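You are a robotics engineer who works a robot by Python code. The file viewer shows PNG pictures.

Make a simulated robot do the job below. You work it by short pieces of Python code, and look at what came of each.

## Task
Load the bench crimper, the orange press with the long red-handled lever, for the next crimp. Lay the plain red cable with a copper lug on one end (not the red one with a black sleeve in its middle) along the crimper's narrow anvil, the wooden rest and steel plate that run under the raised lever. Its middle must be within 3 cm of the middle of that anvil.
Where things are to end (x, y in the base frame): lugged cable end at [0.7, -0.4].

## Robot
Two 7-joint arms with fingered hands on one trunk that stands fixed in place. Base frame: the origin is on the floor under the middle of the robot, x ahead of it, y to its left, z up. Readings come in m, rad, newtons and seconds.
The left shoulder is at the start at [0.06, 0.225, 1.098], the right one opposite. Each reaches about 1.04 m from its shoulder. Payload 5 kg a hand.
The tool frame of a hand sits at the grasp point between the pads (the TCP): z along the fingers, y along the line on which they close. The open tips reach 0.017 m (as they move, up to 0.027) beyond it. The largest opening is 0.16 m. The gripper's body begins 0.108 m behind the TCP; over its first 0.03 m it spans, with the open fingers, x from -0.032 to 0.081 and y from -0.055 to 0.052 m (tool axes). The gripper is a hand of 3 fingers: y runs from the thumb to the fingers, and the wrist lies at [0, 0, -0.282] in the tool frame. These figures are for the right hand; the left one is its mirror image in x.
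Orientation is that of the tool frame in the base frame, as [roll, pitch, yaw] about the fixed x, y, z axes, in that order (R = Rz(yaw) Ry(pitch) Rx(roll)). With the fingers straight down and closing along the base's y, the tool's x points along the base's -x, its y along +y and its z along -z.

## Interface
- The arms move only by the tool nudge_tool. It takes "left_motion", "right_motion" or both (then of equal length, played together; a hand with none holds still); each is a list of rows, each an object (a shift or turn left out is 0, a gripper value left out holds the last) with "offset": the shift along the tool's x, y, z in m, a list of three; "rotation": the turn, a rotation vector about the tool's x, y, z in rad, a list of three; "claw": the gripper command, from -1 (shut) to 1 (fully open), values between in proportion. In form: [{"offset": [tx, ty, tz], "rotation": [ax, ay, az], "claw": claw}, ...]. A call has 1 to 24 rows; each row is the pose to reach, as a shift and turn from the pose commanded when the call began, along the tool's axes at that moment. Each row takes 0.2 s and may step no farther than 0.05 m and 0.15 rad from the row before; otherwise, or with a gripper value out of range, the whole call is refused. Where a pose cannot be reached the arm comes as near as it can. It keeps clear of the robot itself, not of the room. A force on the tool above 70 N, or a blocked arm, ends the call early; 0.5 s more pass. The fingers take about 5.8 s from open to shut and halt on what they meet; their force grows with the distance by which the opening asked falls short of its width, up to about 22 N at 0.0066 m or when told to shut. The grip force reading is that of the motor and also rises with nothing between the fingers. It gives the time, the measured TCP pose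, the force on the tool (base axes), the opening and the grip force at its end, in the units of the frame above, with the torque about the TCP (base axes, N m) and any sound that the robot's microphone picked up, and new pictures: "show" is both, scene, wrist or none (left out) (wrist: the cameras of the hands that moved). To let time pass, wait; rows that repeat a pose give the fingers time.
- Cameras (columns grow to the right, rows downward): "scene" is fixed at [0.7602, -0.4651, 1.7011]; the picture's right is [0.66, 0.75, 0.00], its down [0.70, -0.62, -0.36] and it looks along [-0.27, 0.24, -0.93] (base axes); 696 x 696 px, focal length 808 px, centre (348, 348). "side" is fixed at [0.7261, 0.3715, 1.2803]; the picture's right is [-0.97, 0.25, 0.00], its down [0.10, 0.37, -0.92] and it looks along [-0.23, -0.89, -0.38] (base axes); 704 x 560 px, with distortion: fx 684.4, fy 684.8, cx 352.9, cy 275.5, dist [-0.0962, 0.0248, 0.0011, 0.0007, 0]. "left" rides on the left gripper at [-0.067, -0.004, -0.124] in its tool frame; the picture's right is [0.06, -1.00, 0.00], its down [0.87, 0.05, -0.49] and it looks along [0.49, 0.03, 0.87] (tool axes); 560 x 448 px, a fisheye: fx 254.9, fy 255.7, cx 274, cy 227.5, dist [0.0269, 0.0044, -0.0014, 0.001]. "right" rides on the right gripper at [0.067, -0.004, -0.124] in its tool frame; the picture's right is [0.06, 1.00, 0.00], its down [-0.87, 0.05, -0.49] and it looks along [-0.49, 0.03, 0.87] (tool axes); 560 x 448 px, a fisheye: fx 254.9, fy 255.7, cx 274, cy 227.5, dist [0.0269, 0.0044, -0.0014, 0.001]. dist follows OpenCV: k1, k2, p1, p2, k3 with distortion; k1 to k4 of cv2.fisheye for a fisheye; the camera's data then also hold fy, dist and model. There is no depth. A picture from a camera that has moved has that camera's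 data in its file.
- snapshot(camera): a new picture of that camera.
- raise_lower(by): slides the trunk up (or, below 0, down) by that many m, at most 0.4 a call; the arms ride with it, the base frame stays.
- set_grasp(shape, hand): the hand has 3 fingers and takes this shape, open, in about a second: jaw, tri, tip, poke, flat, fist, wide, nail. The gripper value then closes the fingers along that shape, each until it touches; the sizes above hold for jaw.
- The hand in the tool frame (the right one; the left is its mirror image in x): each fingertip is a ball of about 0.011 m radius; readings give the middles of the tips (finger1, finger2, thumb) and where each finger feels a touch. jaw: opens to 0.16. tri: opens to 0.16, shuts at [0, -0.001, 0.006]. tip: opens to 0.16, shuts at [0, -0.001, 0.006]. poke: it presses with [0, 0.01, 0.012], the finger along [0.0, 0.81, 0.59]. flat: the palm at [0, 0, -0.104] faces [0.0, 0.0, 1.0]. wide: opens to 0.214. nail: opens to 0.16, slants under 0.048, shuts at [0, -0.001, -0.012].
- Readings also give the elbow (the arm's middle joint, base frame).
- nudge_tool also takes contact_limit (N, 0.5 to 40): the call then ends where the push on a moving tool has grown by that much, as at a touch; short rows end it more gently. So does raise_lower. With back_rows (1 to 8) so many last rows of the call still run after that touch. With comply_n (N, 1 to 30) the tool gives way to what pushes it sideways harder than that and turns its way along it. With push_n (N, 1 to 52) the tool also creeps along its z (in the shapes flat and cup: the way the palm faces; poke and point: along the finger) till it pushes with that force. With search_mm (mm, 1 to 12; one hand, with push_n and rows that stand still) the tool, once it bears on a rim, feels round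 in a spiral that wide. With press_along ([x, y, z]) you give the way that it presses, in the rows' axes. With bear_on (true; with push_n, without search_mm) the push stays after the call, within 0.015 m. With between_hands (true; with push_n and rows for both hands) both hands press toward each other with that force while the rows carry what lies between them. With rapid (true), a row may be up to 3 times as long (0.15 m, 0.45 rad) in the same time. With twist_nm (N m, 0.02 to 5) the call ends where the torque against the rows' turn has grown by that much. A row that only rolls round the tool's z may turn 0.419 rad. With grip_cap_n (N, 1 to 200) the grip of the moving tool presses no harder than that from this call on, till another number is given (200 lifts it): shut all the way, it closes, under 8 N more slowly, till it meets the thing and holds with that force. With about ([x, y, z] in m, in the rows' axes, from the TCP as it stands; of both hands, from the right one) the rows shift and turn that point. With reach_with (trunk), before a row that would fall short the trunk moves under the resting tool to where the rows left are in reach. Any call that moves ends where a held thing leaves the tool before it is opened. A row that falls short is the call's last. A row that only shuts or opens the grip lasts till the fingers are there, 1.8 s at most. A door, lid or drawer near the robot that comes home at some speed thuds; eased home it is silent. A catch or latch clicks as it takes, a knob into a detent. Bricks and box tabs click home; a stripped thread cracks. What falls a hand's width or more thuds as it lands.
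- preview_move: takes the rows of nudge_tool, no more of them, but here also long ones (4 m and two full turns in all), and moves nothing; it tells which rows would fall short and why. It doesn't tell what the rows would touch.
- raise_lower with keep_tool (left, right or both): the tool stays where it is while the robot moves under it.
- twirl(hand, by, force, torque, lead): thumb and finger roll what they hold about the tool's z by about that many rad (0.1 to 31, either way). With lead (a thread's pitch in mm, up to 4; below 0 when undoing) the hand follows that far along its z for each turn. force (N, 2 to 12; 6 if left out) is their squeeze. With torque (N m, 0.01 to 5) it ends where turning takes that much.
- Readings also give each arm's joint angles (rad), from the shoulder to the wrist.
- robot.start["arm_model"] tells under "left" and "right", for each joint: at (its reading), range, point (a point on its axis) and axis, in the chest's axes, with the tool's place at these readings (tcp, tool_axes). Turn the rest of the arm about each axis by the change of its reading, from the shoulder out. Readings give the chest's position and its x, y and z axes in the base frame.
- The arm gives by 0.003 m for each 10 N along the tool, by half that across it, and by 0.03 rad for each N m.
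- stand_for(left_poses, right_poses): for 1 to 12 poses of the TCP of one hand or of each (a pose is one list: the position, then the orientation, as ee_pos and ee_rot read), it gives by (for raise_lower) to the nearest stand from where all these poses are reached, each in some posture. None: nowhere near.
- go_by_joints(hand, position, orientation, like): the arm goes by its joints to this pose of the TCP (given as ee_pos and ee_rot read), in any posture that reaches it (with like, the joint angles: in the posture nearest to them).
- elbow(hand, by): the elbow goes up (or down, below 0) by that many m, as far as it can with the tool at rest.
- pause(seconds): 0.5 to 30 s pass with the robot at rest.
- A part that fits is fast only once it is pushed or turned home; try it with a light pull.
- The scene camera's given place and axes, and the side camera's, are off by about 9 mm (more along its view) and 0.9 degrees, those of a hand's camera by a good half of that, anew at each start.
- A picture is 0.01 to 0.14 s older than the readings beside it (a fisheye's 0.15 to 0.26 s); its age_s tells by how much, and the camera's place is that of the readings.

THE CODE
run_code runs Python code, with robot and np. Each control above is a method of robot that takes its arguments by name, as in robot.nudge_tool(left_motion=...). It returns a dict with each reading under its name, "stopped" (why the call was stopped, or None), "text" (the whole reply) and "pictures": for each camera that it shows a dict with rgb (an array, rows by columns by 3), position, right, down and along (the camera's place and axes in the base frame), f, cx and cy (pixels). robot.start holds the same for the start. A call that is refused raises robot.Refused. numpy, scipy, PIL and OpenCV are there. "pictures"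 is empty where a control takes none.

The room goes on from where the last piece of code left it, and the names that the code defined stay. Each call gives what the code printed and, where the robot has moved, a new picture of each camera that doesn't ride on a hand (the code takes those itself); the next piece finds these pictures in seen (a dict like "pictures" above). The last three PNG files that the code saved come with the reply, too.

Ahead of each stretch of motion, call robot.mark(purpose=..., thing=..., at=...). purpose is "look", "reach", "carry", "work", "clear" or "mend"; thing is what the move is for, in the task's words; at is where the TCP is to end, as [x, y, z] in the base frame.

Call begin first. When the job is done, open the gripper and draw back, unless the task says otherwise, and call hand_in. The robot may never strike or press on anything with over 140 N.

Request:
begin()

```text
The code runs in /workdir/runs/start0.
time: 0.0
left_ee_pos: [0.5637, -0.0186, 1.119]
left_ee_rot: [-3.141, 0.0, -3.141]
left_contact_force: [0.0, -0.2, -0.9]
left_torque: [-0.01, -0.01, 0.01]
left_grip_width: 0.1599
left_gripper_force: 0.1
left_shape: jaw
left_fingertips: [[-0.015, 0.0907, 0.0059], [0.0148, 0.0907, 0.0059], [0.0002, -0.0924, 0.0047]]
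left_joint angles: [-0.62, 0.618, -0.058, 1.361, -0.754, 1.63, 1.733]
left_elbow: [0.2778, 0.1875, 1.4364]
right_ee_pos: [0.2753, -0.3556, 1.1193]
right_ee_rot: [3.141, 0.001, 3.141]
right_contact_force: [0.2, 0.6, -0.1]
right_torque: [-0.02, 0.01, -0.01]
right_grip_width: 0.16
right_gripper_force: 0.0
right_shape: jaw
right_fingertips: [[0.015, 0.0901, 0.0074], [-0.0149, 0.0901, 0.0071], [0.0004, -0.092, 0.0048]]
right_joint angles: [0.492, -0.463, 0.255, 2.264, -0.665, 1.477, -2.189]
right_elbow: [-0.0626, -0.2823, 1.4786]
trunk travel left (down, up): [-0.486, 0.104]
chest position: [-0.0001, 0.0001, 1.0988]
chest axes: [[1.0, 0.0, 0.0], [0.0, 1.0, 0.0001], [0.0, -0.0001, 1.0]]
at 0 s; pictures: scene, side
```

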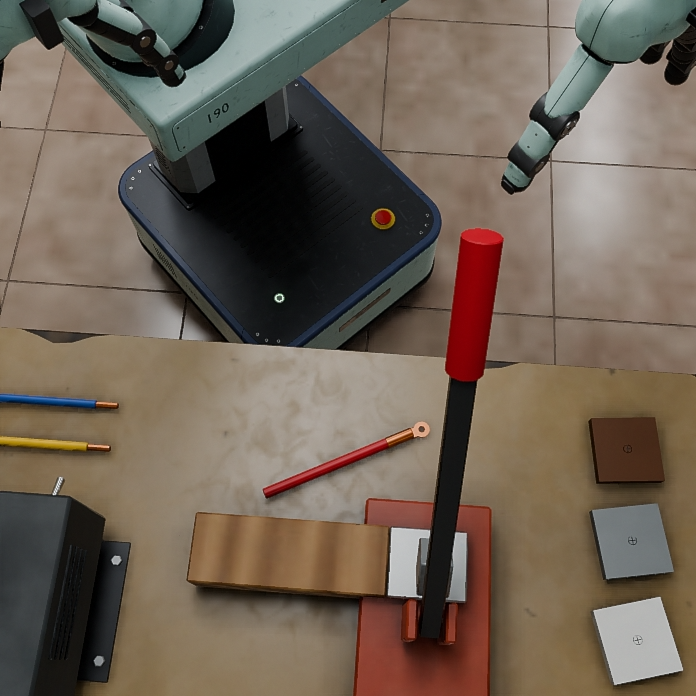

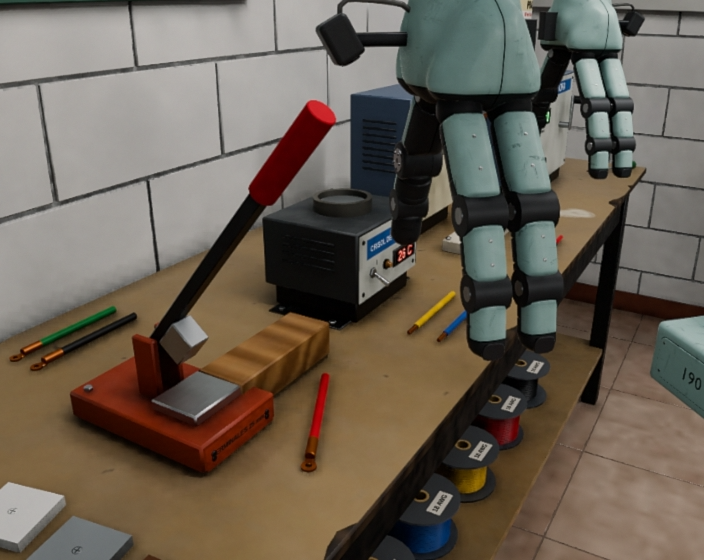

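```python
from PIL import Image
import cv2
s=robot.start
print(s.keys())
for k,p in s['pictures'].items():
    print(k,{a:(b if a!='rgb' else b.shape) for a,b in p.items()})
print(s['arm_model'])
sc=s['pictures']['scene']; sd=s['pictures']['side']
def crop(p,box,scale,name):
    im=Image.fromarray(p['rgb']).crop(box)
    im=im.resize((int(im.width*scale),int(im.height*scale)),Image.BICUBIC); im.save(name)
crop(sc,(170,380,530,696),3,'a.png')
crop(sd,(50,270,400,500),3.5,'b.png')
```

```text
dict_keys(['stopped', 'text', 'time', 'left_ee_pos', 'left_ee_rot', 'left_contact_force', 'left_torque', 'left_grip_width', 'left_gripper_force', 'left_shape', 'left_fingertips', 'left_joint angles', 'left_elbow', 'right_ee_pos', 'right_ee_rot', 'right_contact_force', 'right_torque', 'right_grip_width', 'right_gripper_force', 'right_shape', 'right_fingertips', 'right_joint angles', 'right_elbow', 'trunk travel left (down, up)', 'chest position', 'chest axes', 'pictures', 'arm_model'])
scene {'position': array([ 0.7602, -0.4651,  1.7011]), 'right': array([0.6644, 0.7474, 0.    ]), 'down': array([ 0.6971, -0.6197, -0.3605]), 'along': array([-0.2694,  0.2395, -0.9328]), 'f': 808.4, 'cx': 348.0, 'cy': 348.0, 'age_s': 0.083, 'rgb': (696, 696, 3)}
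right {'position': array([ 0.2097, -0.3605,  1.2437]), 'right': array([-6.240e-02,  9.981e-01, -9.000e-04]), 'down': array([0.8685, 0.0547, 0.4927]), 'along': array([ 0.4917,  0.0299, -0.8702]), 'f': 254.9, 'cx': 274.0, 'cy': 227.5, 'fy': 255.7, 'dist': array([ 0.0269,  0.0044, -0.0014,  0.001 ]), 'model': 'fisheye', 'age_s': 0.234, 'rgb': (448, 560, 3)}
left {'position': array([ 0.6324, -0.0248,  1.2432]), 'right': array([-0.0616, -0.9981,  0.0017]), 'down': array([-0.869 ,  0.0545,  0.4916]), 'along': array([-0.4908,  0.0288, -0.8708]), 'f': 254.9, 'cx': 274.0, 'cy': 227.5, 'fy': 255.7, 'dist': array([ 0.0269,  0.0044, -0.0014,  0.001 ]), 'model': 'fisheye', 'age_s': 0.216, 'rgb': (448, 560, 3)}
side {'position': array([0.7261, 0.3715, 1.2803]), 'right': array([-0.9675,  0.2527,  0.    ]), 'down': array([ 0.0963,  0.3686, -0.9246]), 'along': array([-0.2337, -0.8946, -0.381 ]), 'f': 684.4, 'cx': 352.9, 'cy': 275.5, 'fy': 684.8, 'dist': array([-0.0962,  0.0248,  0.0011,  0.0007,  0.    ]), 'model': 'radial', 'age_s': 0.102, 'rgb': (560, 704, 3)}
{'left': {'at': [-0.61924, 0.61854, -0.05742, 1.36048, -0.75363, 1.63031, 1.73311], 'range': [[-2.25147, 2.25147], [-1.46608, 2.05949], [-2.56563, 2.56563], [0.03491, 2.56563], [-2.86234, 2.86234], [-2.86234, 2.86234], [-3.00197, 3.00197]], 'point': [[0.06, 0.1663, -0.1604], [0.06, 0.2249, 0.0001], [0.1168, 0.2205, 0.1062], [0.2767, 0.1869, 0.3384], [0.377, 0.1234, 0.3519], [0.5642, -0.019, 0.3026], [0.5642, -0.019, 0.2326]], 'axis': [[0.0, 0.343, 0.9394], [0.5804, 0.7649, -0.2793], [-0.4721, 0.0367, -0.8808], [0.5414, 0.8006, -0.2569], [-0.779, 0.5925, 0.2052], [0.1398, 0.8546, 0.5001], [-0.0003, 0.0002, 1.0]], 'slides': [False, False, False, False, False, False, False], 'tcp': [0.5643, -0.019, 0.0209], 'tool_axes': [[-1.0, -0.0001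, -0.0003], [-0.0001, 1.0, -0.0002], [0.0003, -0.0002, -1.0]]}, 'right': {'at': [0.49218, -0.46251, 0.25429, 2.26387, -0.6648, 1.47655, -2.18882], 'range': [[-2.25147, 2.25147], [-1.46608, 2.05949], [-2.56563, 2.56563], [0.03491, 2.56563], [-2.86234, 2.86234], [-2.86234, 2.86234], [-3.00197, 3.00197]], 'point': [[0.06, -0.1662, -0.1603], [0.06, -0.2247, 0.0001], [0.0126, -0.2378, 0.1101], [-0.0637, -0.281, 0.3801], [0.0516, -0.3127, 0.3797], [0.2751, -0.3559, 0.3026], [0.2751, -0.3559, 0.2326]], 'axis': [[0.0, 0.3428, -0.9394], [0.4725, 0.8279, 0.3022], [-0.3933, -0.1088, 0.913], [0.2588, 0.9397, 0.2235], [0.93, -0.1799, -0.3206], [0.5021, 0.7058, -0.4998], [0.0002, 0.0004, -1.0]], 'slides': [False, False, False, False, False, False, False], 'tcp': [0.2751, -0.3558, 0.0209], 'tool_axes': [[-1.0, 0.0003, -0.0002], [0.0003, 1.0, 0.0004], [0.0002, 0.0004, -1.0]]}}
at 0 s; pictures: a.png, b.png
```

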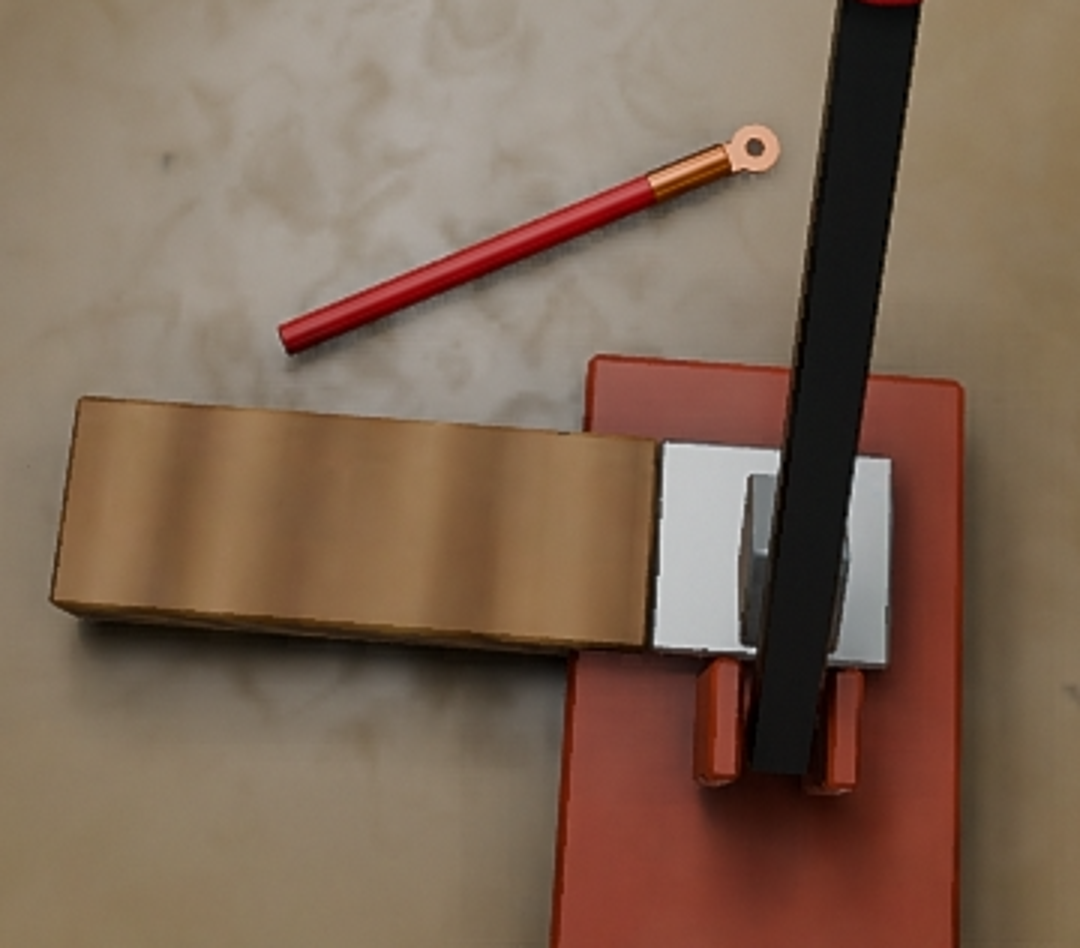

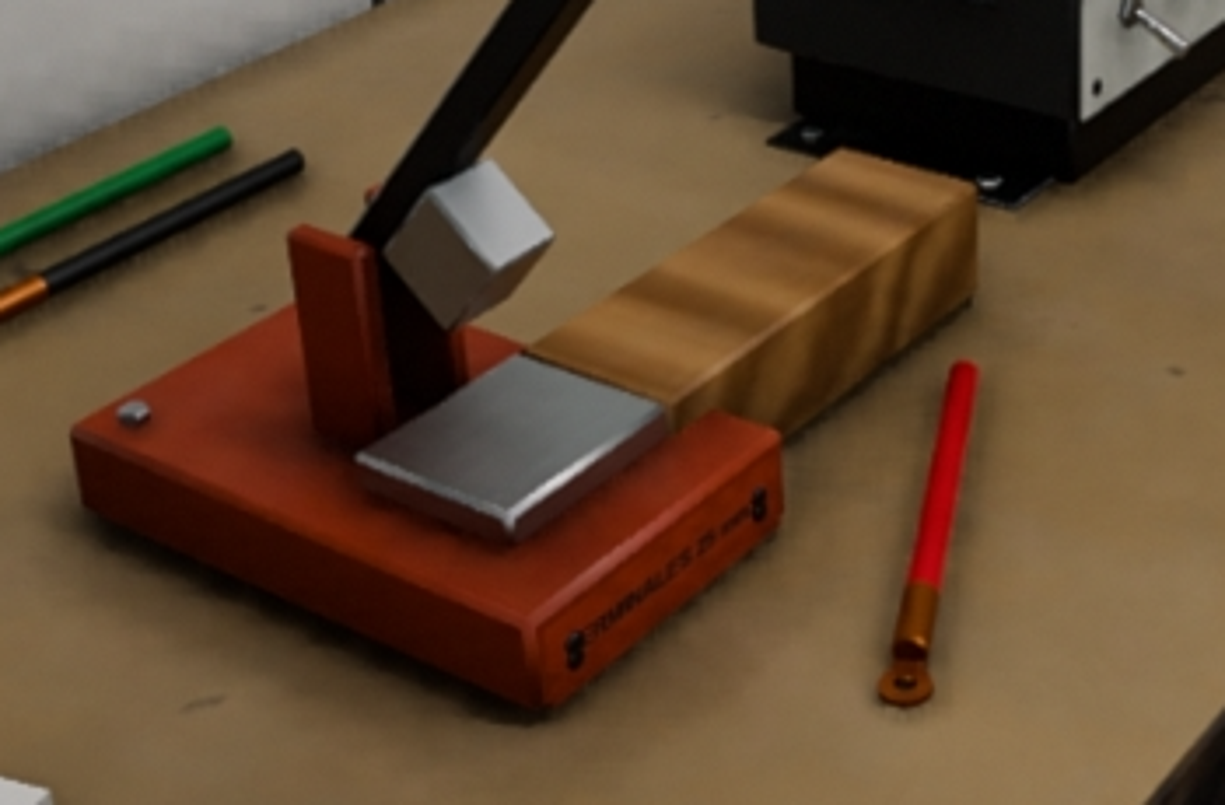

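```python
def ray(p,u,v):
    K=np.array([[p['f'],0,p['cx']],[0,p.get('fy',p['f']),p['cy']],[0,0,1.]])
    pt=np.array([[[u,v]]],float)
    if p.get('model')=='fisheye': n=cv2.fisheye.undistortPoints(pt,K,np.array(p['dist']))[0,0]
    elif 'dist' in p: n=cv2.undistortPoints(pt,K,np.array(p['dist']))[0,0]
    else: n=np.array([(u-p['cx'])/p['f'],(v-p['cy'])/p['f']])
    d=n[0]*p['right']+n[1]*p['down']+p['along']
    return np.array(p['position']),d/np.linalg.norm(d)
def proj(p,X):
    X=np.atleast_2d(X)-p['position']
    c=np.stack([X@p['right'],X@p['down'],X@p['along']],1)
    K=np.array([[p['f'],0,p['cx']],[0,p.get('fy',p['f']),p['cy']],[0,0,1.]])
    if p.get('model')=='fisheye': return cv2.fisheye.projectPoints(c[:,None,:],np.zeros(3),np.zeros(3),K,np.array(p['dist']))[0][:,0]
    return cv2.projectPoints(c,np.zeros(3),np.zeros(3),K,np.array(p.get('dist',np.zeros(5))))[0][:,0]
def tri(rs):
    A=np.zeros((3,3));b=np.zeros(3)
    for o,d in rs:
        M=np.eye(3)-np.outer(d,d);A+=M;b+=M@o
    X=np.linalg.solve(A,b)
    return X,[np.linalg.norm(np.cross(X-o,d)) for o,d in rs]
def onz(p,u,v,z):
    o,d=ray(p,u,v);return o+d*(z-o[2])/d[2]
A_=lambda u,v:(170+u/3-.5,380+v/3-.5); B_=lambda u,v:(50+u/3.5-.5,270+v/3.5-.5)
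pairs={'lug':((755,148),(905,684)),'end':((286,339),(964,368)),'woodF':((80,398),(976,186)),'woodB':((52,600),(842,150)),
'pl_fw':((665,443),(665,405)),'pl_f':((892,459),(510,520)),'pl_b':((887,664),(357,457)),'pl_bw':((655,648),(522,354)),'base1':((595,357),(780,432)),'base2':((962,383),(530,622)),'sleeve':((653,188),(924,585))}
P={}
for k,(a,b) in pairs.items():
    X,e=tri([ray(sc,*A_(*a)),ray(sd,*B_(*b))]);P[k]=X;print(k,X.round(4),np.round(e,4))
X,e=tri([ray(sc,482,237),ray(sd,321,112)]);print('handle tip',X,e);P['tip']=X
X,e=tri([ray(sc,464,376),ray(sd,261,197)]);print('handle low',X,e);P['hl']=X
Image.fromarray(s['pictures']['right']['rgb']).resize((1120,896),Image.BICUBIC).save('r.png')
Image.fromarray(s['pictures']['left']['rgb']).resize((1120,896),Image.BICUBIC).save('l.png')
```

```text
lug [ 0.6244 -0.2364  0.7996] [0.0059 0.0059]
end [ 0.5635 -0.418   0.802 ] [0.0044 0.0044]
woodF [ 0.5415 -0.4876  0.8447] [0.0036 0.0036]
woodB [ 0.5888 -0.5369  0.8439] [0.004 0.004]
pl_fw [ 0.6863 -0.3451  0.8471] [0.0069 0.0069]
pl_f [ 0.7422 -0.29    0.8458] [0.0074 0.0074]
pl_b [ 0.7899 -0.3396  0.8461] [0.007 0.007]
pl_bw [ 0.7334 -0.3942  0.8462] [0.0078 0.0078]
base1 [ 0.647  -0.341   0.8327] [0.006 0.006]
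base2 [ 0.7394 -0.2503  0.8343] [0.0076 0.0076]
sleeve [ 0.6103 -0.2776  0.806 ] [0.0066 0.0066]
handle tip [ 0.60782928 -0.20300777  1.18736057] [np.float64(0.0039577508571648524), np.float64(0.0039577508571647995)]
handle low [ 0.65844642 -0.25786276  1.10127155] [np.float64(0.006557398533788352), np.float64(0.006557398533788506)]
at 0 s; pictures: r.png, l.png
```

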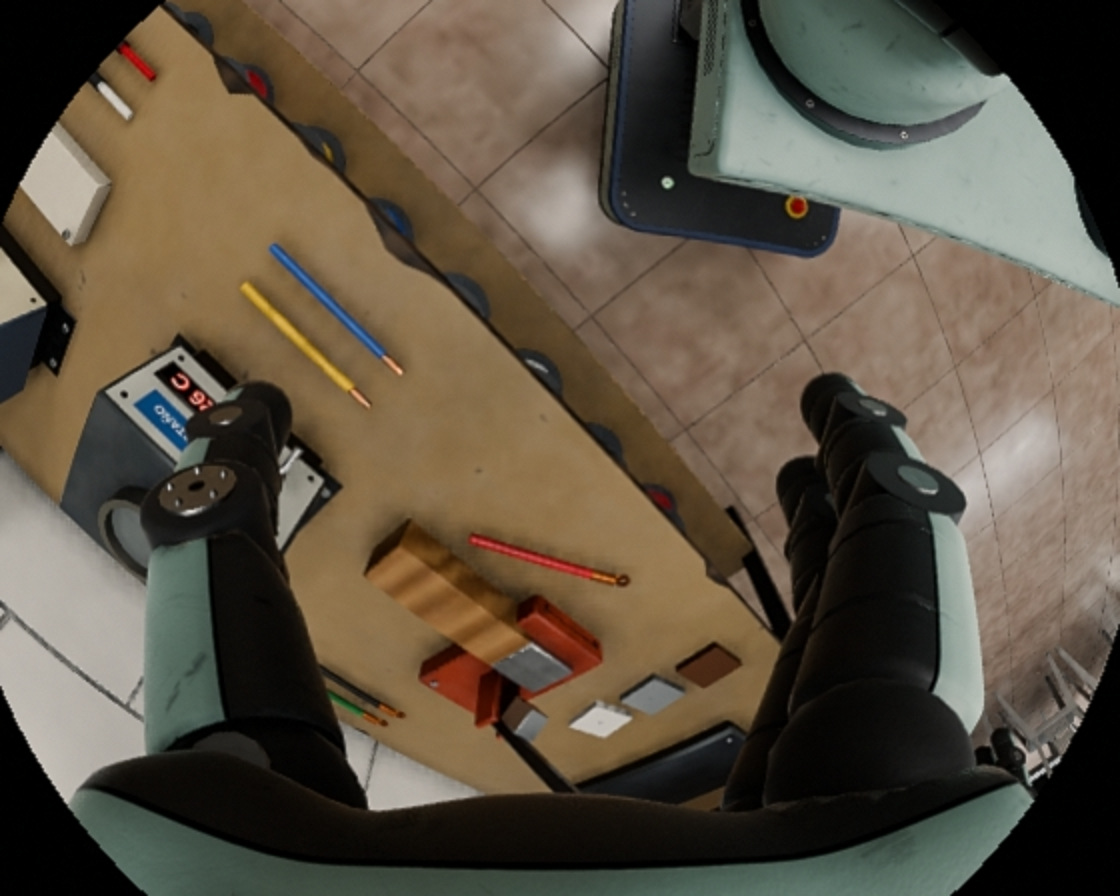

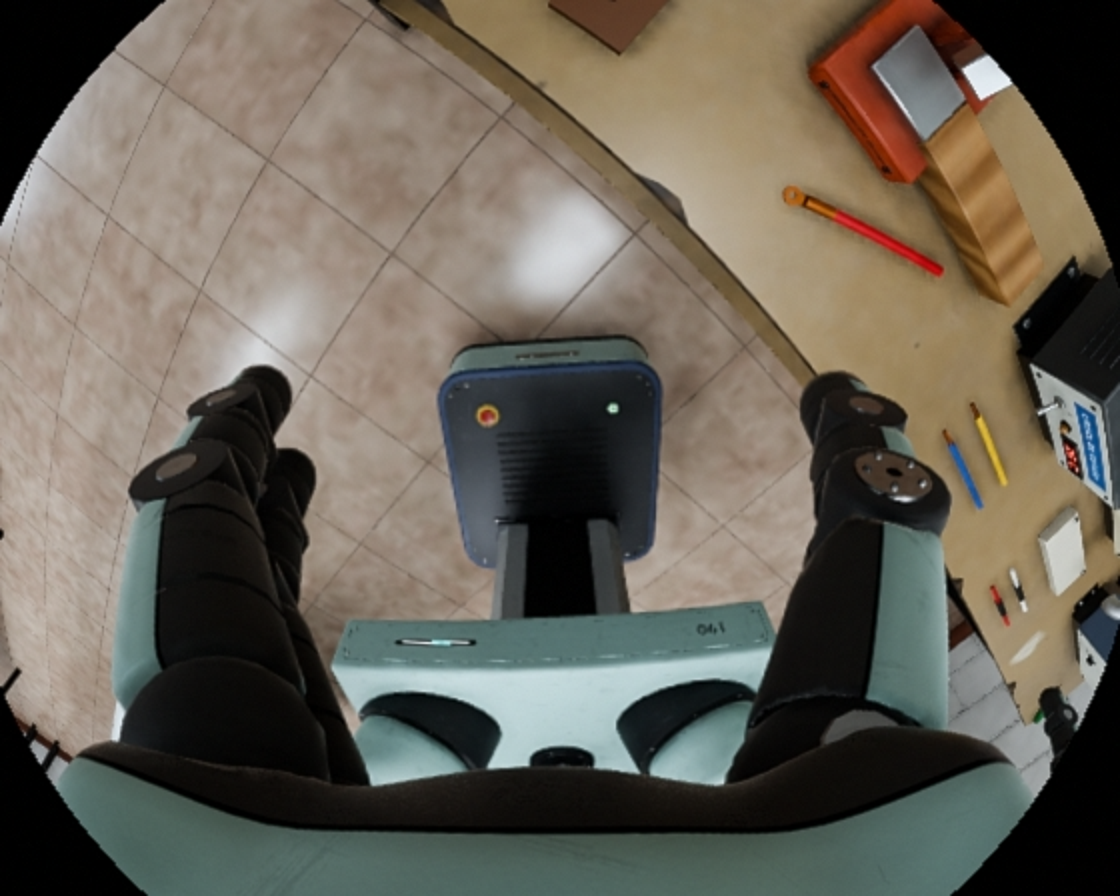

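```python
pr=s['pictures']['right'];pl=s['pictures']['left']
crop(pr,(170,245,390,395),5.5,'r.png')
crop(pl,(375,0,545,165),6.5,'l.png')
```

```text
at 0 s; pictures: r.png, l.png
```

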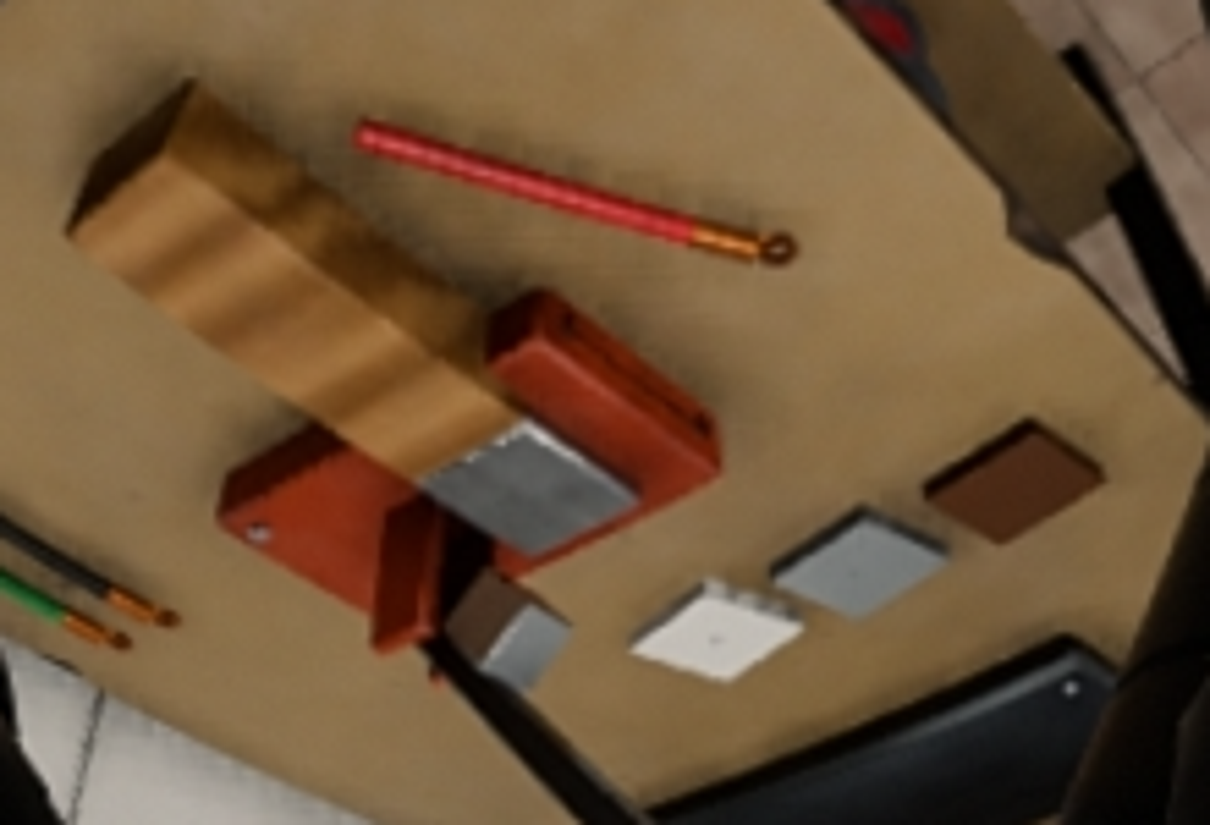

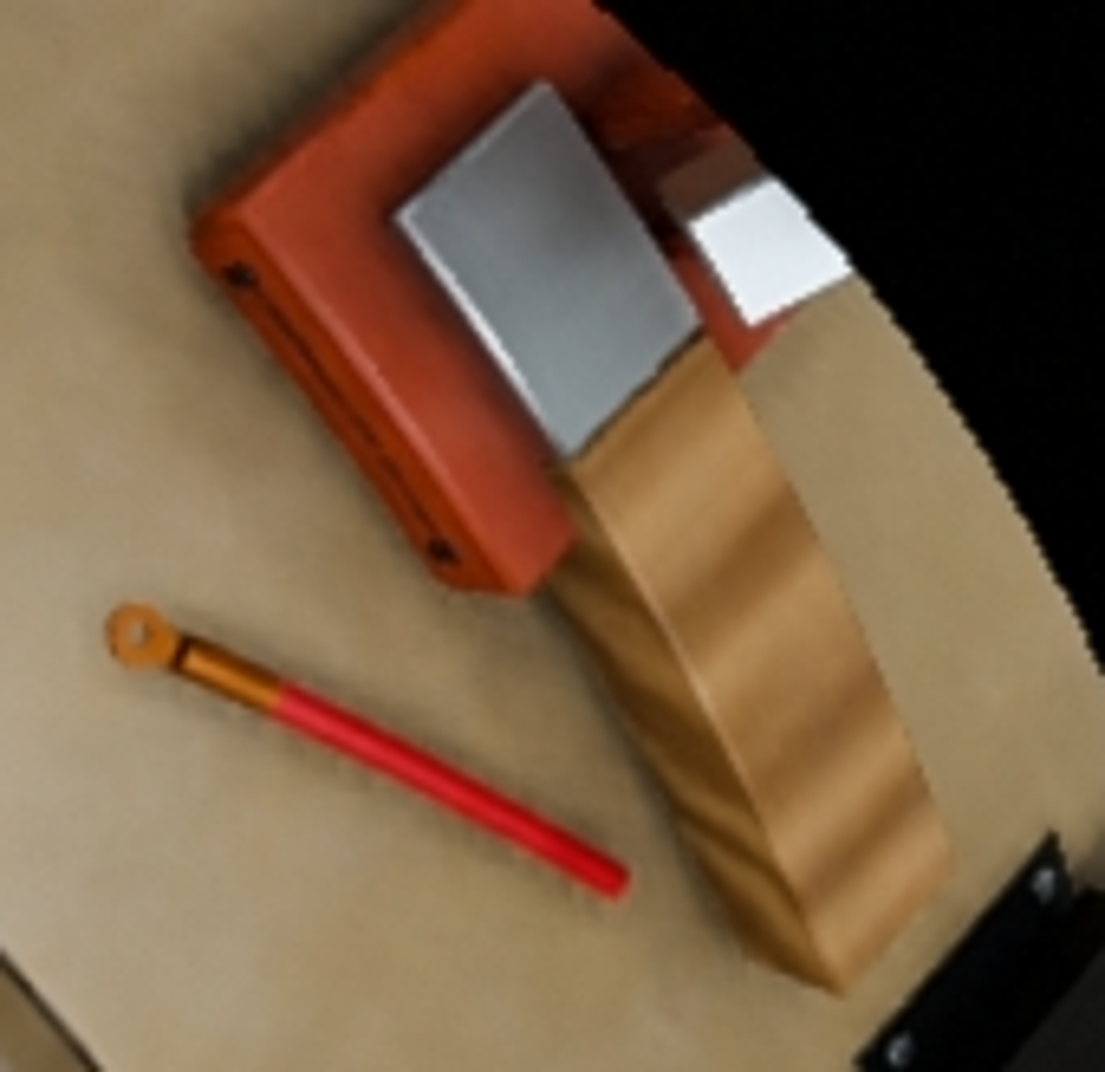

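```python
from scipy.optimize import least_squares
from scipy.spatial.transform import Rotation as Rot
R_=lambda u,v:(170+u/5.5-.5,245+v/5.5-.5); L_=lambda u,v:(375+u/6.5-.5,v/6.5-.5)
obs=[]
for k,(a,b) in pairs.items(): obs+= [(k,'scene',A_(*a)),(k,'side',B_(*b))]
for k,a in {'lug':(777,247),'end':(358,136),'woodF':(167,157),'woodB':(70,236),'pl_fw':(525,422),'pl_f':(640,498),'pl_b':(534,557),'pl_bw':(420,485),'base1':(535,340),'base2':(718,468),'sleeve':(694,232)}.items(): obs.append((k,'right',R_(*a)))
for k,a in {'lug':(139,634),'end':(624,884),'woodF':(840,993),'woodB':(953,858),'pl_fw':(566,460),'pl_f':(397,216),'pl_b':(543,82),'pl_bw':(703,324),'base1':(520,592),'base2':(235,212),'sleeve':(279,699)}.items(): obs.append((k,'left',L_(*a)))
obs+=[('white','scene',(638,639.5)),('white','right',R_(715,638)),('grey','scene',(632,540)),('grey','right',R_(853,573)),('white','side',(17,513)),('grey','side',(79,549))]
obs+=[('ytip','scene',(110,448)),('ytip','right',(184,203)),('ytip','left',(486,201)),('ytip','side',(408.5,331)),('btip','scene',(118,405.5)),('btip','right',(200.5,186)),('btip','left',(472.5,214.5)),('btip','side',(437.5,339.5))]
cams={'scene':sc,'side':sd,'right':pr,'left':pl}
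def adj(p,x):
    q=dict(p);R=Rot.from_rotvec(x[3:]).as_matrix()
    q['position']=p['position']+x[:3]
    for a in('right','down','along'):q[a]=R@p[a]
    return q
names=sorted({o[0] for o in obs});cn=list(cams)
X0=np.array([tri([ray(cams[c],*uv) for k,c,uv in obs if k==n])[0] for n in names])
def res(x):
    r=[];C={}
    for i,c in enumerate(cn):
        xx=x[6*i:6*i+6];C[c]=adj(cams[c],xx);f=1 if c in('scene','side') else .55
        r+=list(xx[:3]/(.006*f))+list(xx[3:]/(.009*f))
    X=x[24:].reshape(-1,3)
    for k,c,uv in obs:r+=list((proj(C[c],X[names.index(k)])[0]-uv)/.7)
    z=[X[names.index(k)][2] for k in('woodF','woodB','pl_fw','pl_f','pl_b','pl_bw')]
    r+=list((z-np.mean(z))/.001)
    return np.array(r)
o=least_squares(res,np.r_[np.zeros(24),X0.ravel()],x_scale=.01)
print(o.cost,o.x[:24].reshape(4,6).round(4))
P2={n:x for n,x in zip(names,o.x[24:].reshape(-1,3))}
for n in names:print(n,P2[n].round(4))
CX={c:o.x[6*i:6*i+6] for i,c in enumerate(cn)}
C={c:adj(cams[c],CX[c]) for c in cn}
mid=(P2['woodF']+P2['woodB']+P2['pl_f']+P2['pl_b'])/4
ax=(P2['pl_f']+P2['pl_b']-P2['woodF']-P2['woodB'])/2
print('mid',mid,'len',np.linalg.norm(ax),np.degrees(np.arctan2(ax[1],ax[0])))
cd=P2['lug']-P2['end'];print(np.linalg.norm(cd),np.degrees(np.arctan2(cd[1],cd[0])))
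for n,a,b in[('tip',(482,237),(321,112)),('hl',(464,376),(261,197))]:
    print(n,tri([ray(C['scene'],*a),ray(C['side'],*b)]))
print('die',tri([ray(C['side'],*B_(553,236)),ray(C['left'],*L_(751,325))]),tri([ray(C['side'],*B_(495,270)),ray(C['left'],*L_(690,222))]),tri([ray(C['side'],*B_(447,329)),ray(C['left'],*L_(660,185))]))
```

```text
29.081212326276635 [[ 0.0014 -0.0001 -0.0148 -0.0048  0.0018  0.0136]
 [ 0.0047  0.0061  0.003  -0.0045 -0.0095  0.0056]
 [-0.0013 -0.0013  0.0011  0.0023  0.0001  0.0008]
 [-0.0006 -0.0005  0.0025 -0.0019  0.0001 -0.0064]]
base1 [ 0.6531 -0.3491  0.8318]
base2 [ 0.7442 -0.2578  0.8312]
btip [ 0.3806 -0.4908  0.7965]
end [ 0.5704 -0.4261  0.8018]
grey [ 0.8683 -0.1614  0.8044]
lug [ 0.629  -0.2458  0.795 ]
pl_b [ 0.7954 -0.345   0.8466]
pl_bw [ 0.7397 -0.4     0.8471]
pl_f [ 0.7474 -0.2969  0.8453]
pl_fw [ 0.6921 -0.3524  0.8464]
sleeve [ 0.6151 -0.2867  0.8026]
white [ 0.9391 -0.2312  0.8025]
woodB [ 0.5975 -0.5416  0.8464]
woodF [ 0.5497 -0.4941  0.8463]
ytip [ 0.4162 -0.5263  0.7982]
mid [ 0.67251004 -0.41940308  0.84614616] len 0.2791106838888357 44.8759609163556
0.18976673818367237 71.99291286086955
tip (array([ 0.61144466, -0.21688308,  1.18931134]), [np.float64(0.002586635151463283), np.float64(0.0025866351514632923)])
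hl (array([ 0.66278206, -0.26841637,  1.10277779]), [np.float64(0.002615474989418605), np.float64(0.002615474989418619)])
die (array([ 0.7237097 , -0.35119932,  0.91765627]), [np.float64(9.610704297124236e-05), np.float64(9.610704297112082e-05)]) (array([ 0.74351489, -0.33060277,  0.91827373]), [np.float64(5.799680650301685e-05), np.float64(5.7996806503026253e-05)]) (array([ 0.76126708, -0.34834669,  0.8889343 ]), [np.float64(0.0006522637719474318), np.float64(0.0006522637719472828)])
at 0 s; pictures: none, as the robot has not moved
```

```python
from scipy.spatial.transform import Slerp
def Rdown(head):  # tool x = -heading direction
    h=np.radians(head);x=-np.array([np.cos(h),np.sin(h),0]);z=np.array([0,0,-1.]);return Rot.from_matrix(np.c_[x,np.cross(z,x),z])
cur_p=np.array(s['right_ee_pos']);cur_R=Rot.from_euler('xyz',s['right_ee_rot'])
def mkrows(poses,p0=None,R0=None):
    p0=cur_p if p0 is None else p0;R0=cur_R if R0 is None else R0
    rows=[]
    for p,R,c in poses:
        r={'offset':[float(v) for v in R0.inv().apply(np.array(p)-p0)],'rotation':[float(v) for v in (R0.inv()*R).as_rotvec()]}
        if c is not None:r['claw']=float(c)
        rows.append(r)
    return rows
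claw=lambda w:w/0.08-1
cdir=cd/np.linalg.norm(cd)
G=P2['end']+0.072*cdir;print(G)
adir=ax/np.linalg.norm(ax)
PL=mid+(0.012-0.028)*adir;print(PL)
poses=[([G[0],G[1],0.90],Rdown(72),None),([G[0],G[1],0.814],Rdown(72),None),([G[0],G[1],0.885],Rdown(72),None),([PL[0],PL[1],0.885],Rdown(45),None),([PL[0],PL[1],0.866],Rdown(45),None)]
r=robot.preview_move(right_motion=mkrows(poses));print(r)
# cable diameter from scene
im=sc['rgb'].astype(float)
red=(im[...,0]-im[...,1])
for u in (290,320,350):
    col=red[430:510,u];bg=np.median(col);print(u,np.round(col[col>bg+15]),(col>bg+45).sum()*np.cos(np.radians(22.2))*((G-C['scene']['position'])@C['scene']['along'])/808.4)
```

```text
[ 0.59260421 -0.35770685  0.79918656]
[ 0.66117188 -0.43069226  0.84616456]
{'stopped': None, 'text': 'every row is in reach\nright fingertips at the last pose, as now bent (base frame): [[0.587, -0.378, 0.858], [0.608, -0.357, 0.858], [0.726, -0.496, 0.86]]', 'every row is in reach': '', 'right fingertips at the last pose, as now bent (base frame)': [[0.587, -0.378, 0.858], [0.608, -0.357, 0.858], [0.726, -0.496, 0.86]], 'pictures': {}}
290 [ 34.  72. 103. 110. 106. 104. 110. 116. 115. 105.  86.  62.  39.] 0.01132892546515833
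320 [ 47.  84. 105. 105. 101. 105. 116. 125. 122. 107.  85.  58.  32.] 0.01132892546515833
350 [ 30.  65. 100. 110. 106. 103. 111. 125. 131. 126. 108.  82.  53.] 0.01132892546515833
at 0 s; pictures: scene, side
```

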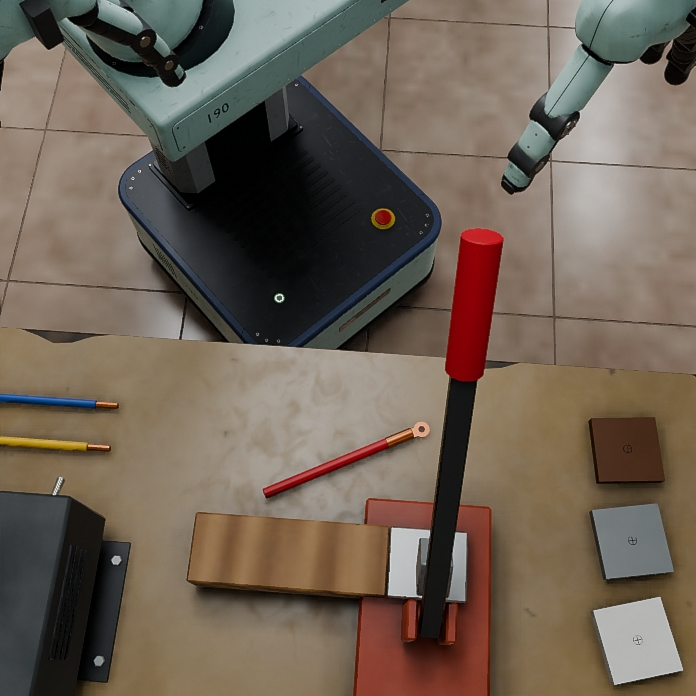

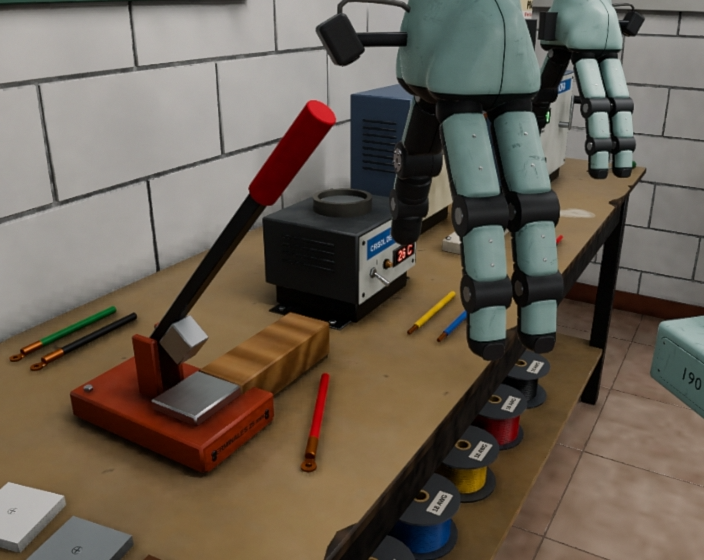

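```python
am=s['arm_model']['right'];chest=np.array(s['chest position'])
def fk(q,chest=chest):
    R=np.eye(3);t=np.zeros(3);pts=[]
    for i in range(7):
        p=np.array(am['point'][i]);a=np.array(am['axis'][i]);a=a/np.linalg.norm(a)
        pts.append(R@p+t+chest)
        Ri=Rot.from_rotvec(a*(q[i]-am['at'][i])).as_matrix()
        t=R@(p-Ri@p)+t;R=R@Ri
    return R@np.array(am['tcp'])+t+chest,Rot.from_matrix(R@np.array(am['tool_axes']).T),pts
rng_=np.array(am['range'])
def ik(p,R,q0):
    def f(q):
        a,b,_=fk(q);return np.r_[(a-p)*100,(b*R.inv()).as_rotvec()*30,(q-q0)*.3]
    return least_squares(f,q0,bounds=(rng_[:,0],rng_[:,1])).x
tip=np.array([0.6114,-0.2169,1.1893]);hl=np.array([0.6628,-0.2684,1.1028])
lever=np.array([tip+(hl-tip)*k for k in np.linspace(0,3.2,60)])
def dist(a,b):
    q=np.linspace(a,b,40);return np.min(np.linalg.norm(q[:,None]-lever[None],axis=2))
H=np.array([G[0],G[1],0.885])
def approach():
    out=[];sl=Slerp([0,1],Rot.concatenate([cur_R,Rdown(72)]))
    c1=cur_p+np.array([0.12,-0.02,-0.03]);c2=H+np.array([-0.02,-0.01,0.11])
    for i in range(1,25):
        u=i/24;w=u*u*(3-2*u)
        p=(1-w)**3*cur_p+3*w*(1-w)**2*c1+3*w*w*(1-w)*c2+w**3*H
        v=min(1,u/0.9);v=v*v*(3-2*v)
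        out.append((p,sl(v),claw(0.034)))
    return out
q=np.array(am['at'])
for i,(p,R,c) in enumerate(approach()+poses[1:]):
    q=ik(p,R,q);a,b,pts=fk(q)
    if i%3==2 or i>23:print(i,p.round(3),q.round(2),pts[3].round(2),'fore',round(dist(pts[4],pts[5]),3),'hand',round(dist(pts[5],a),3))
print(robot.preview_move(right_motion=mkrows(approach()))['text'])
```

```text
2 [ 0.291 -0.358  1.115] [ 0.48 -0.41  0.26  2.24 -0.67  1.45 -2.22] [-0.05 -0.29  1.48] fore 0.407 hand 0.35
5 [ 0.335 -0.363  1.101] [ 0.46 -0.28  0.27  2.19 -0.69  1.38 -2.29] [-0.   -0.32  1.49] fore 0.368 hand 0.313
8 [ 0.4   -0.367  1.073] [ 0.44 -0.08  0.28  2.09 -0.73  1.3  -2.4 ] [ 0.07 -0.35  1.48] fore 0.308 hand 0.26
11 [ 0.471 -0.368  1.032] [ 0.42  0.13  0.3   1.96 -0.79  1.23 -2.54] [ 0.15 -0.38  1.46] fore 0.241 hand 0.206
14 [ 0.533 -0.366  0.983] [ 0.41  0.33  0.31  1.84 -0.86  1.18 -2.69] [ 0.22 -0.4   1.42] fore 0.184 hand 0.161
17 [ 0.573 -0.362  0.935] [ 0.41  0.48  0.31  1.75 -0.92  1.14 -2.81] [ 0.27 -0.41  1.39] fore 0.15 hand 0.13
20 [ 0.589 -0.359  0.899] [ 0.41  0.57  0.31  1.72 -0.95  1.09 -2.85] [ 0.29 -0.42  1.37] fore 0.13 hand 0.116
23 [ 0.593 -0.358  0.885] [ 0.41  0.6   0.3   1.72 -0.96  1.06 -2.83] [ 0.3  -0.42  1.36] fore 0.124 hand 0.113
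Traceback (most recent call last):
  File "code6", line 33, in <module>
    if i%3==2 or i>23:print(i,p.round(3),q.round(2),pts[3].round(2),'fore',round(dist(pts[4],pts[5]),3),'hand',round(dist(pts[5],a),3))
                              ^^^^^^^
AttributeError: 'list' object has no attribute 'round'. Did you mean: 'count'?
at 0 s; pictures: none, as the robot has not moved
```

```python
for (p,R,c) in poses[1:]:
    q=ik(np.array(p),R,q);a,b,pts=fk(q);print(np.round(p,3),q.round(2),'fore',round(dist(pts[4],pts[5]),3),'hand',round(dist(pts[5],a),3))
def go(ps,**kw):
    global cur_p,cur_R,last
    r=robot.nudge_tool(right_motion=mkrows(ps),**kw);last=r
    if r['stopped'] is None and 'push_n' not in kw: cur_p=np.array(ps[-1][0],float);cur_R=ps[-1][1]
    else: cur_p=np.array(r['right_ee_pos']);cur_R=Rot.from_euler('xyz',r['right_ee_rot'])
    print('\n'.join(l for l in r['text'].split('\n') if not l.startswith('left_')));print('stopped',r['stopped'])
    return r
ap=approach()
pv=robot.preview_move(right_motion=mkrows(ap))['text'];print(pv)
assert pv.startswith('every row is in reach')
robot.mark(purpose='reach',thing='plain red cable with a copper lug',at=[float(G[0]),float(G[1]),0.815])
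r=go(ap,show='wrist')
w1=r['pictures']['right']
Image.fromarray(w1['rgb']).resize((1120,896),Image.BICUBIC).save('r.png')
```

```text
[ 0.593 -0.358  0.814] [ 0.42  0.71  0.26  1.73 -1.    0.92 -2.73] fore 0.113 hand 0.113
[ 0.593 -0.358  0.885] [ 0.41  0.6   0.3   1.72 -0.96  1.06 -2.83] fore 0.124 hand 0.113
[ 0.661 -0.431  0.885] [ 0.41  0.74  0.22  1.35 -0.91  1.23 -2.66] fore 0.173 hand 0.116
[ 0.661 -0.431  0.866] [ 0.41  0.77  0.22  1.36 -0.91  1.19 -2.64] fore 0.164 hand 0.116
every row is in reach
right fingertips at the last pose, as now bent (base frame): [[0.502, -0.344, 0.878], [0.511, -0.316, 0.878], [0.68, -0.386, 0.879]]
time: 5.2
right_ee_pos: [0.5932, -0.3584, 0.8828]
right_ee_rot: [-3.138, -0.004, -1.884]
right_contact_force: [-0.8, -0.7, 0.1]
right_torque: [0.0, 0.02, 0.04]
right_grip_width: 0.0342
right_gripper_force: 0.1
right_shape: jaw
right_fingertips: [[0.0151, 0.0266, 0.0056], [-0.0147, 0.0271, 0.0055], [0.0001, -0.029, 0.0057]]
right_joint angles: [0.401, 0.599, 0.297, 1.717, -0.962, 1.063, -2.829]
right_elbow: [0.3012, -0.4166, 1.3604]
right joints allow a turn about the tool's z of: [6.283, -0.175]
trunk travel left (down, up): [-0.486, 0.104]
chest position: [-0.0001, 0.0001, 1.0984]
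chest axes: [[1.0, 0.0, -0.0001], [0.0, 1.0, 0.0001], [0.0001, -0.0001, 1.0]]
stopped None
at 5 s; pictures: scene, side, r.png
```

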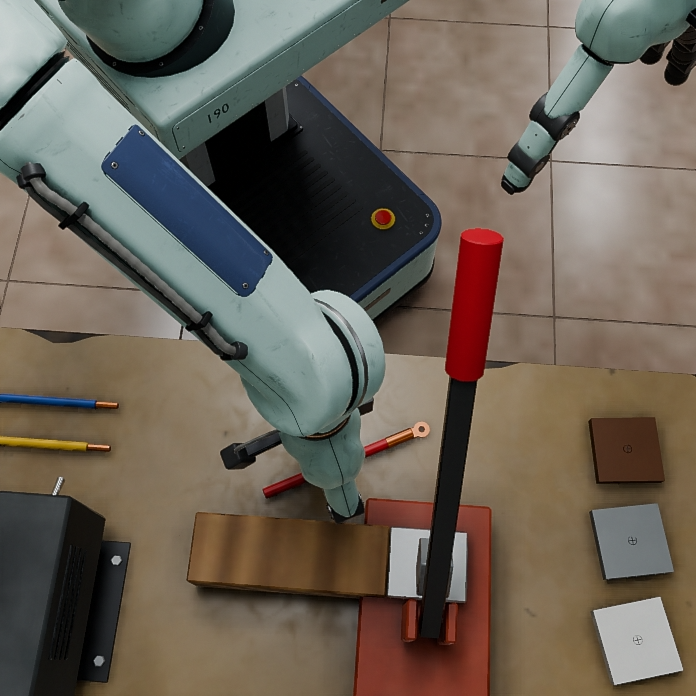

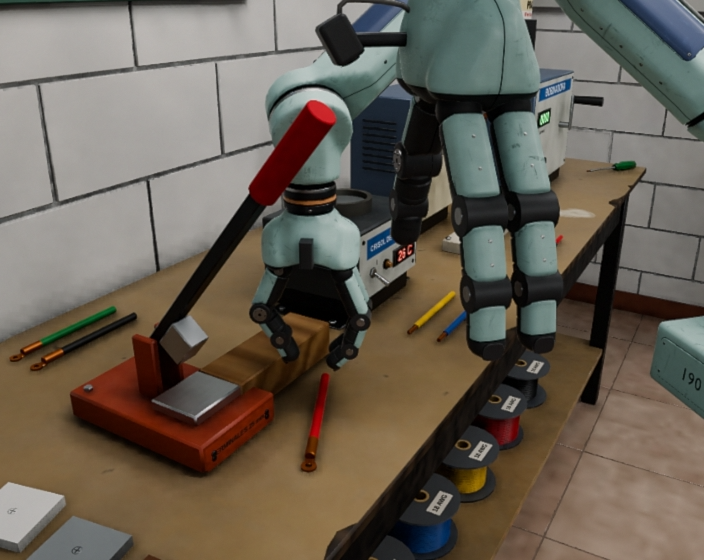

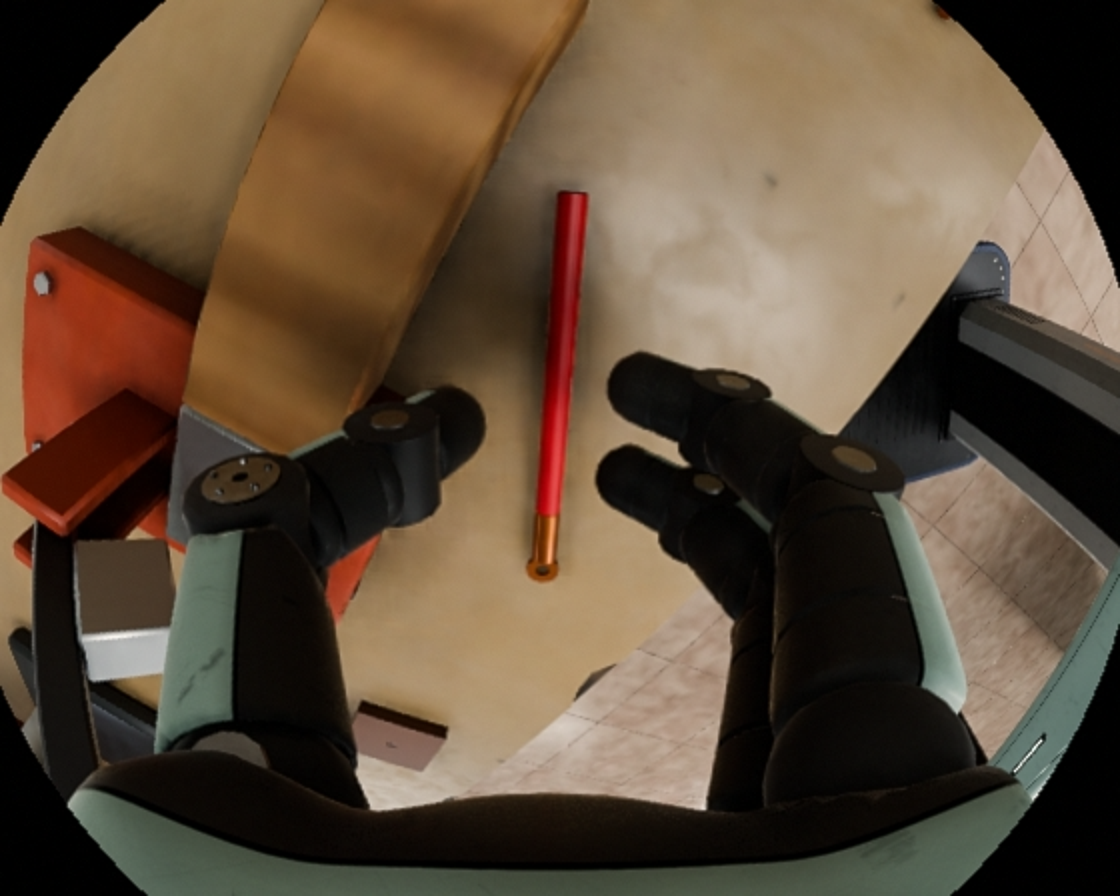

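```python
sd2=seen['side'];sc2=seen['scene']
crop(sd2,(230,240,390,400),7,'a.png')
crop(w1,(70,80,330,310),4.5,'b.png')
crop(sc2,(280,420,420,560),7,'c.png')
for n,uv in [('end',(573,192)),('sleeve',(547.5,514)),('lug',(543,570)),('pl_bw',(183,405))]:
    uv=(uv[0]/2-.5,uv[1]/2-.5)
    print(n,onz(w1,*uv,P2[n][2]).round(4),P2[n].round(4))
Rm=Rot.from_euler('xyz',last['right_ee_rot']);pm=np.array(last['right_ee_pos'])
print((proj(w1,pm+Rm.apply(last['right_fingertips']))+.5)*2)
print((proj(C['side'],pm+Rm.apply(last['right_fingertips']))+.5-[230,240])*7)
```

```text
end [ 0.5694 -0.4211  0.8018] [ 0.5704 -0.4261  0.8018]
sleeve [ 0.6158 -0.2801  0.8026] [ 0.6151 -0.2867  0.8026]
lug [ 0.6292 -0.2382  0.795 ] [ 0.629  -0.2458  0.795 ]
pl_bw [ 0.7387 -0.3953  0.8471] [ 0.7397 -0.4     0.8471]
[[653.08634689 391.8394291 ]
 [639.4907647  482.75187818]
 [453.92620188 428.72249251]]
[[769.15224177 741.62148283]
 [758.06917635 822.980574  ]
 [449.64482815 774.58110983]]
at 5 s; pictures: a.png, b.png, c.png
```

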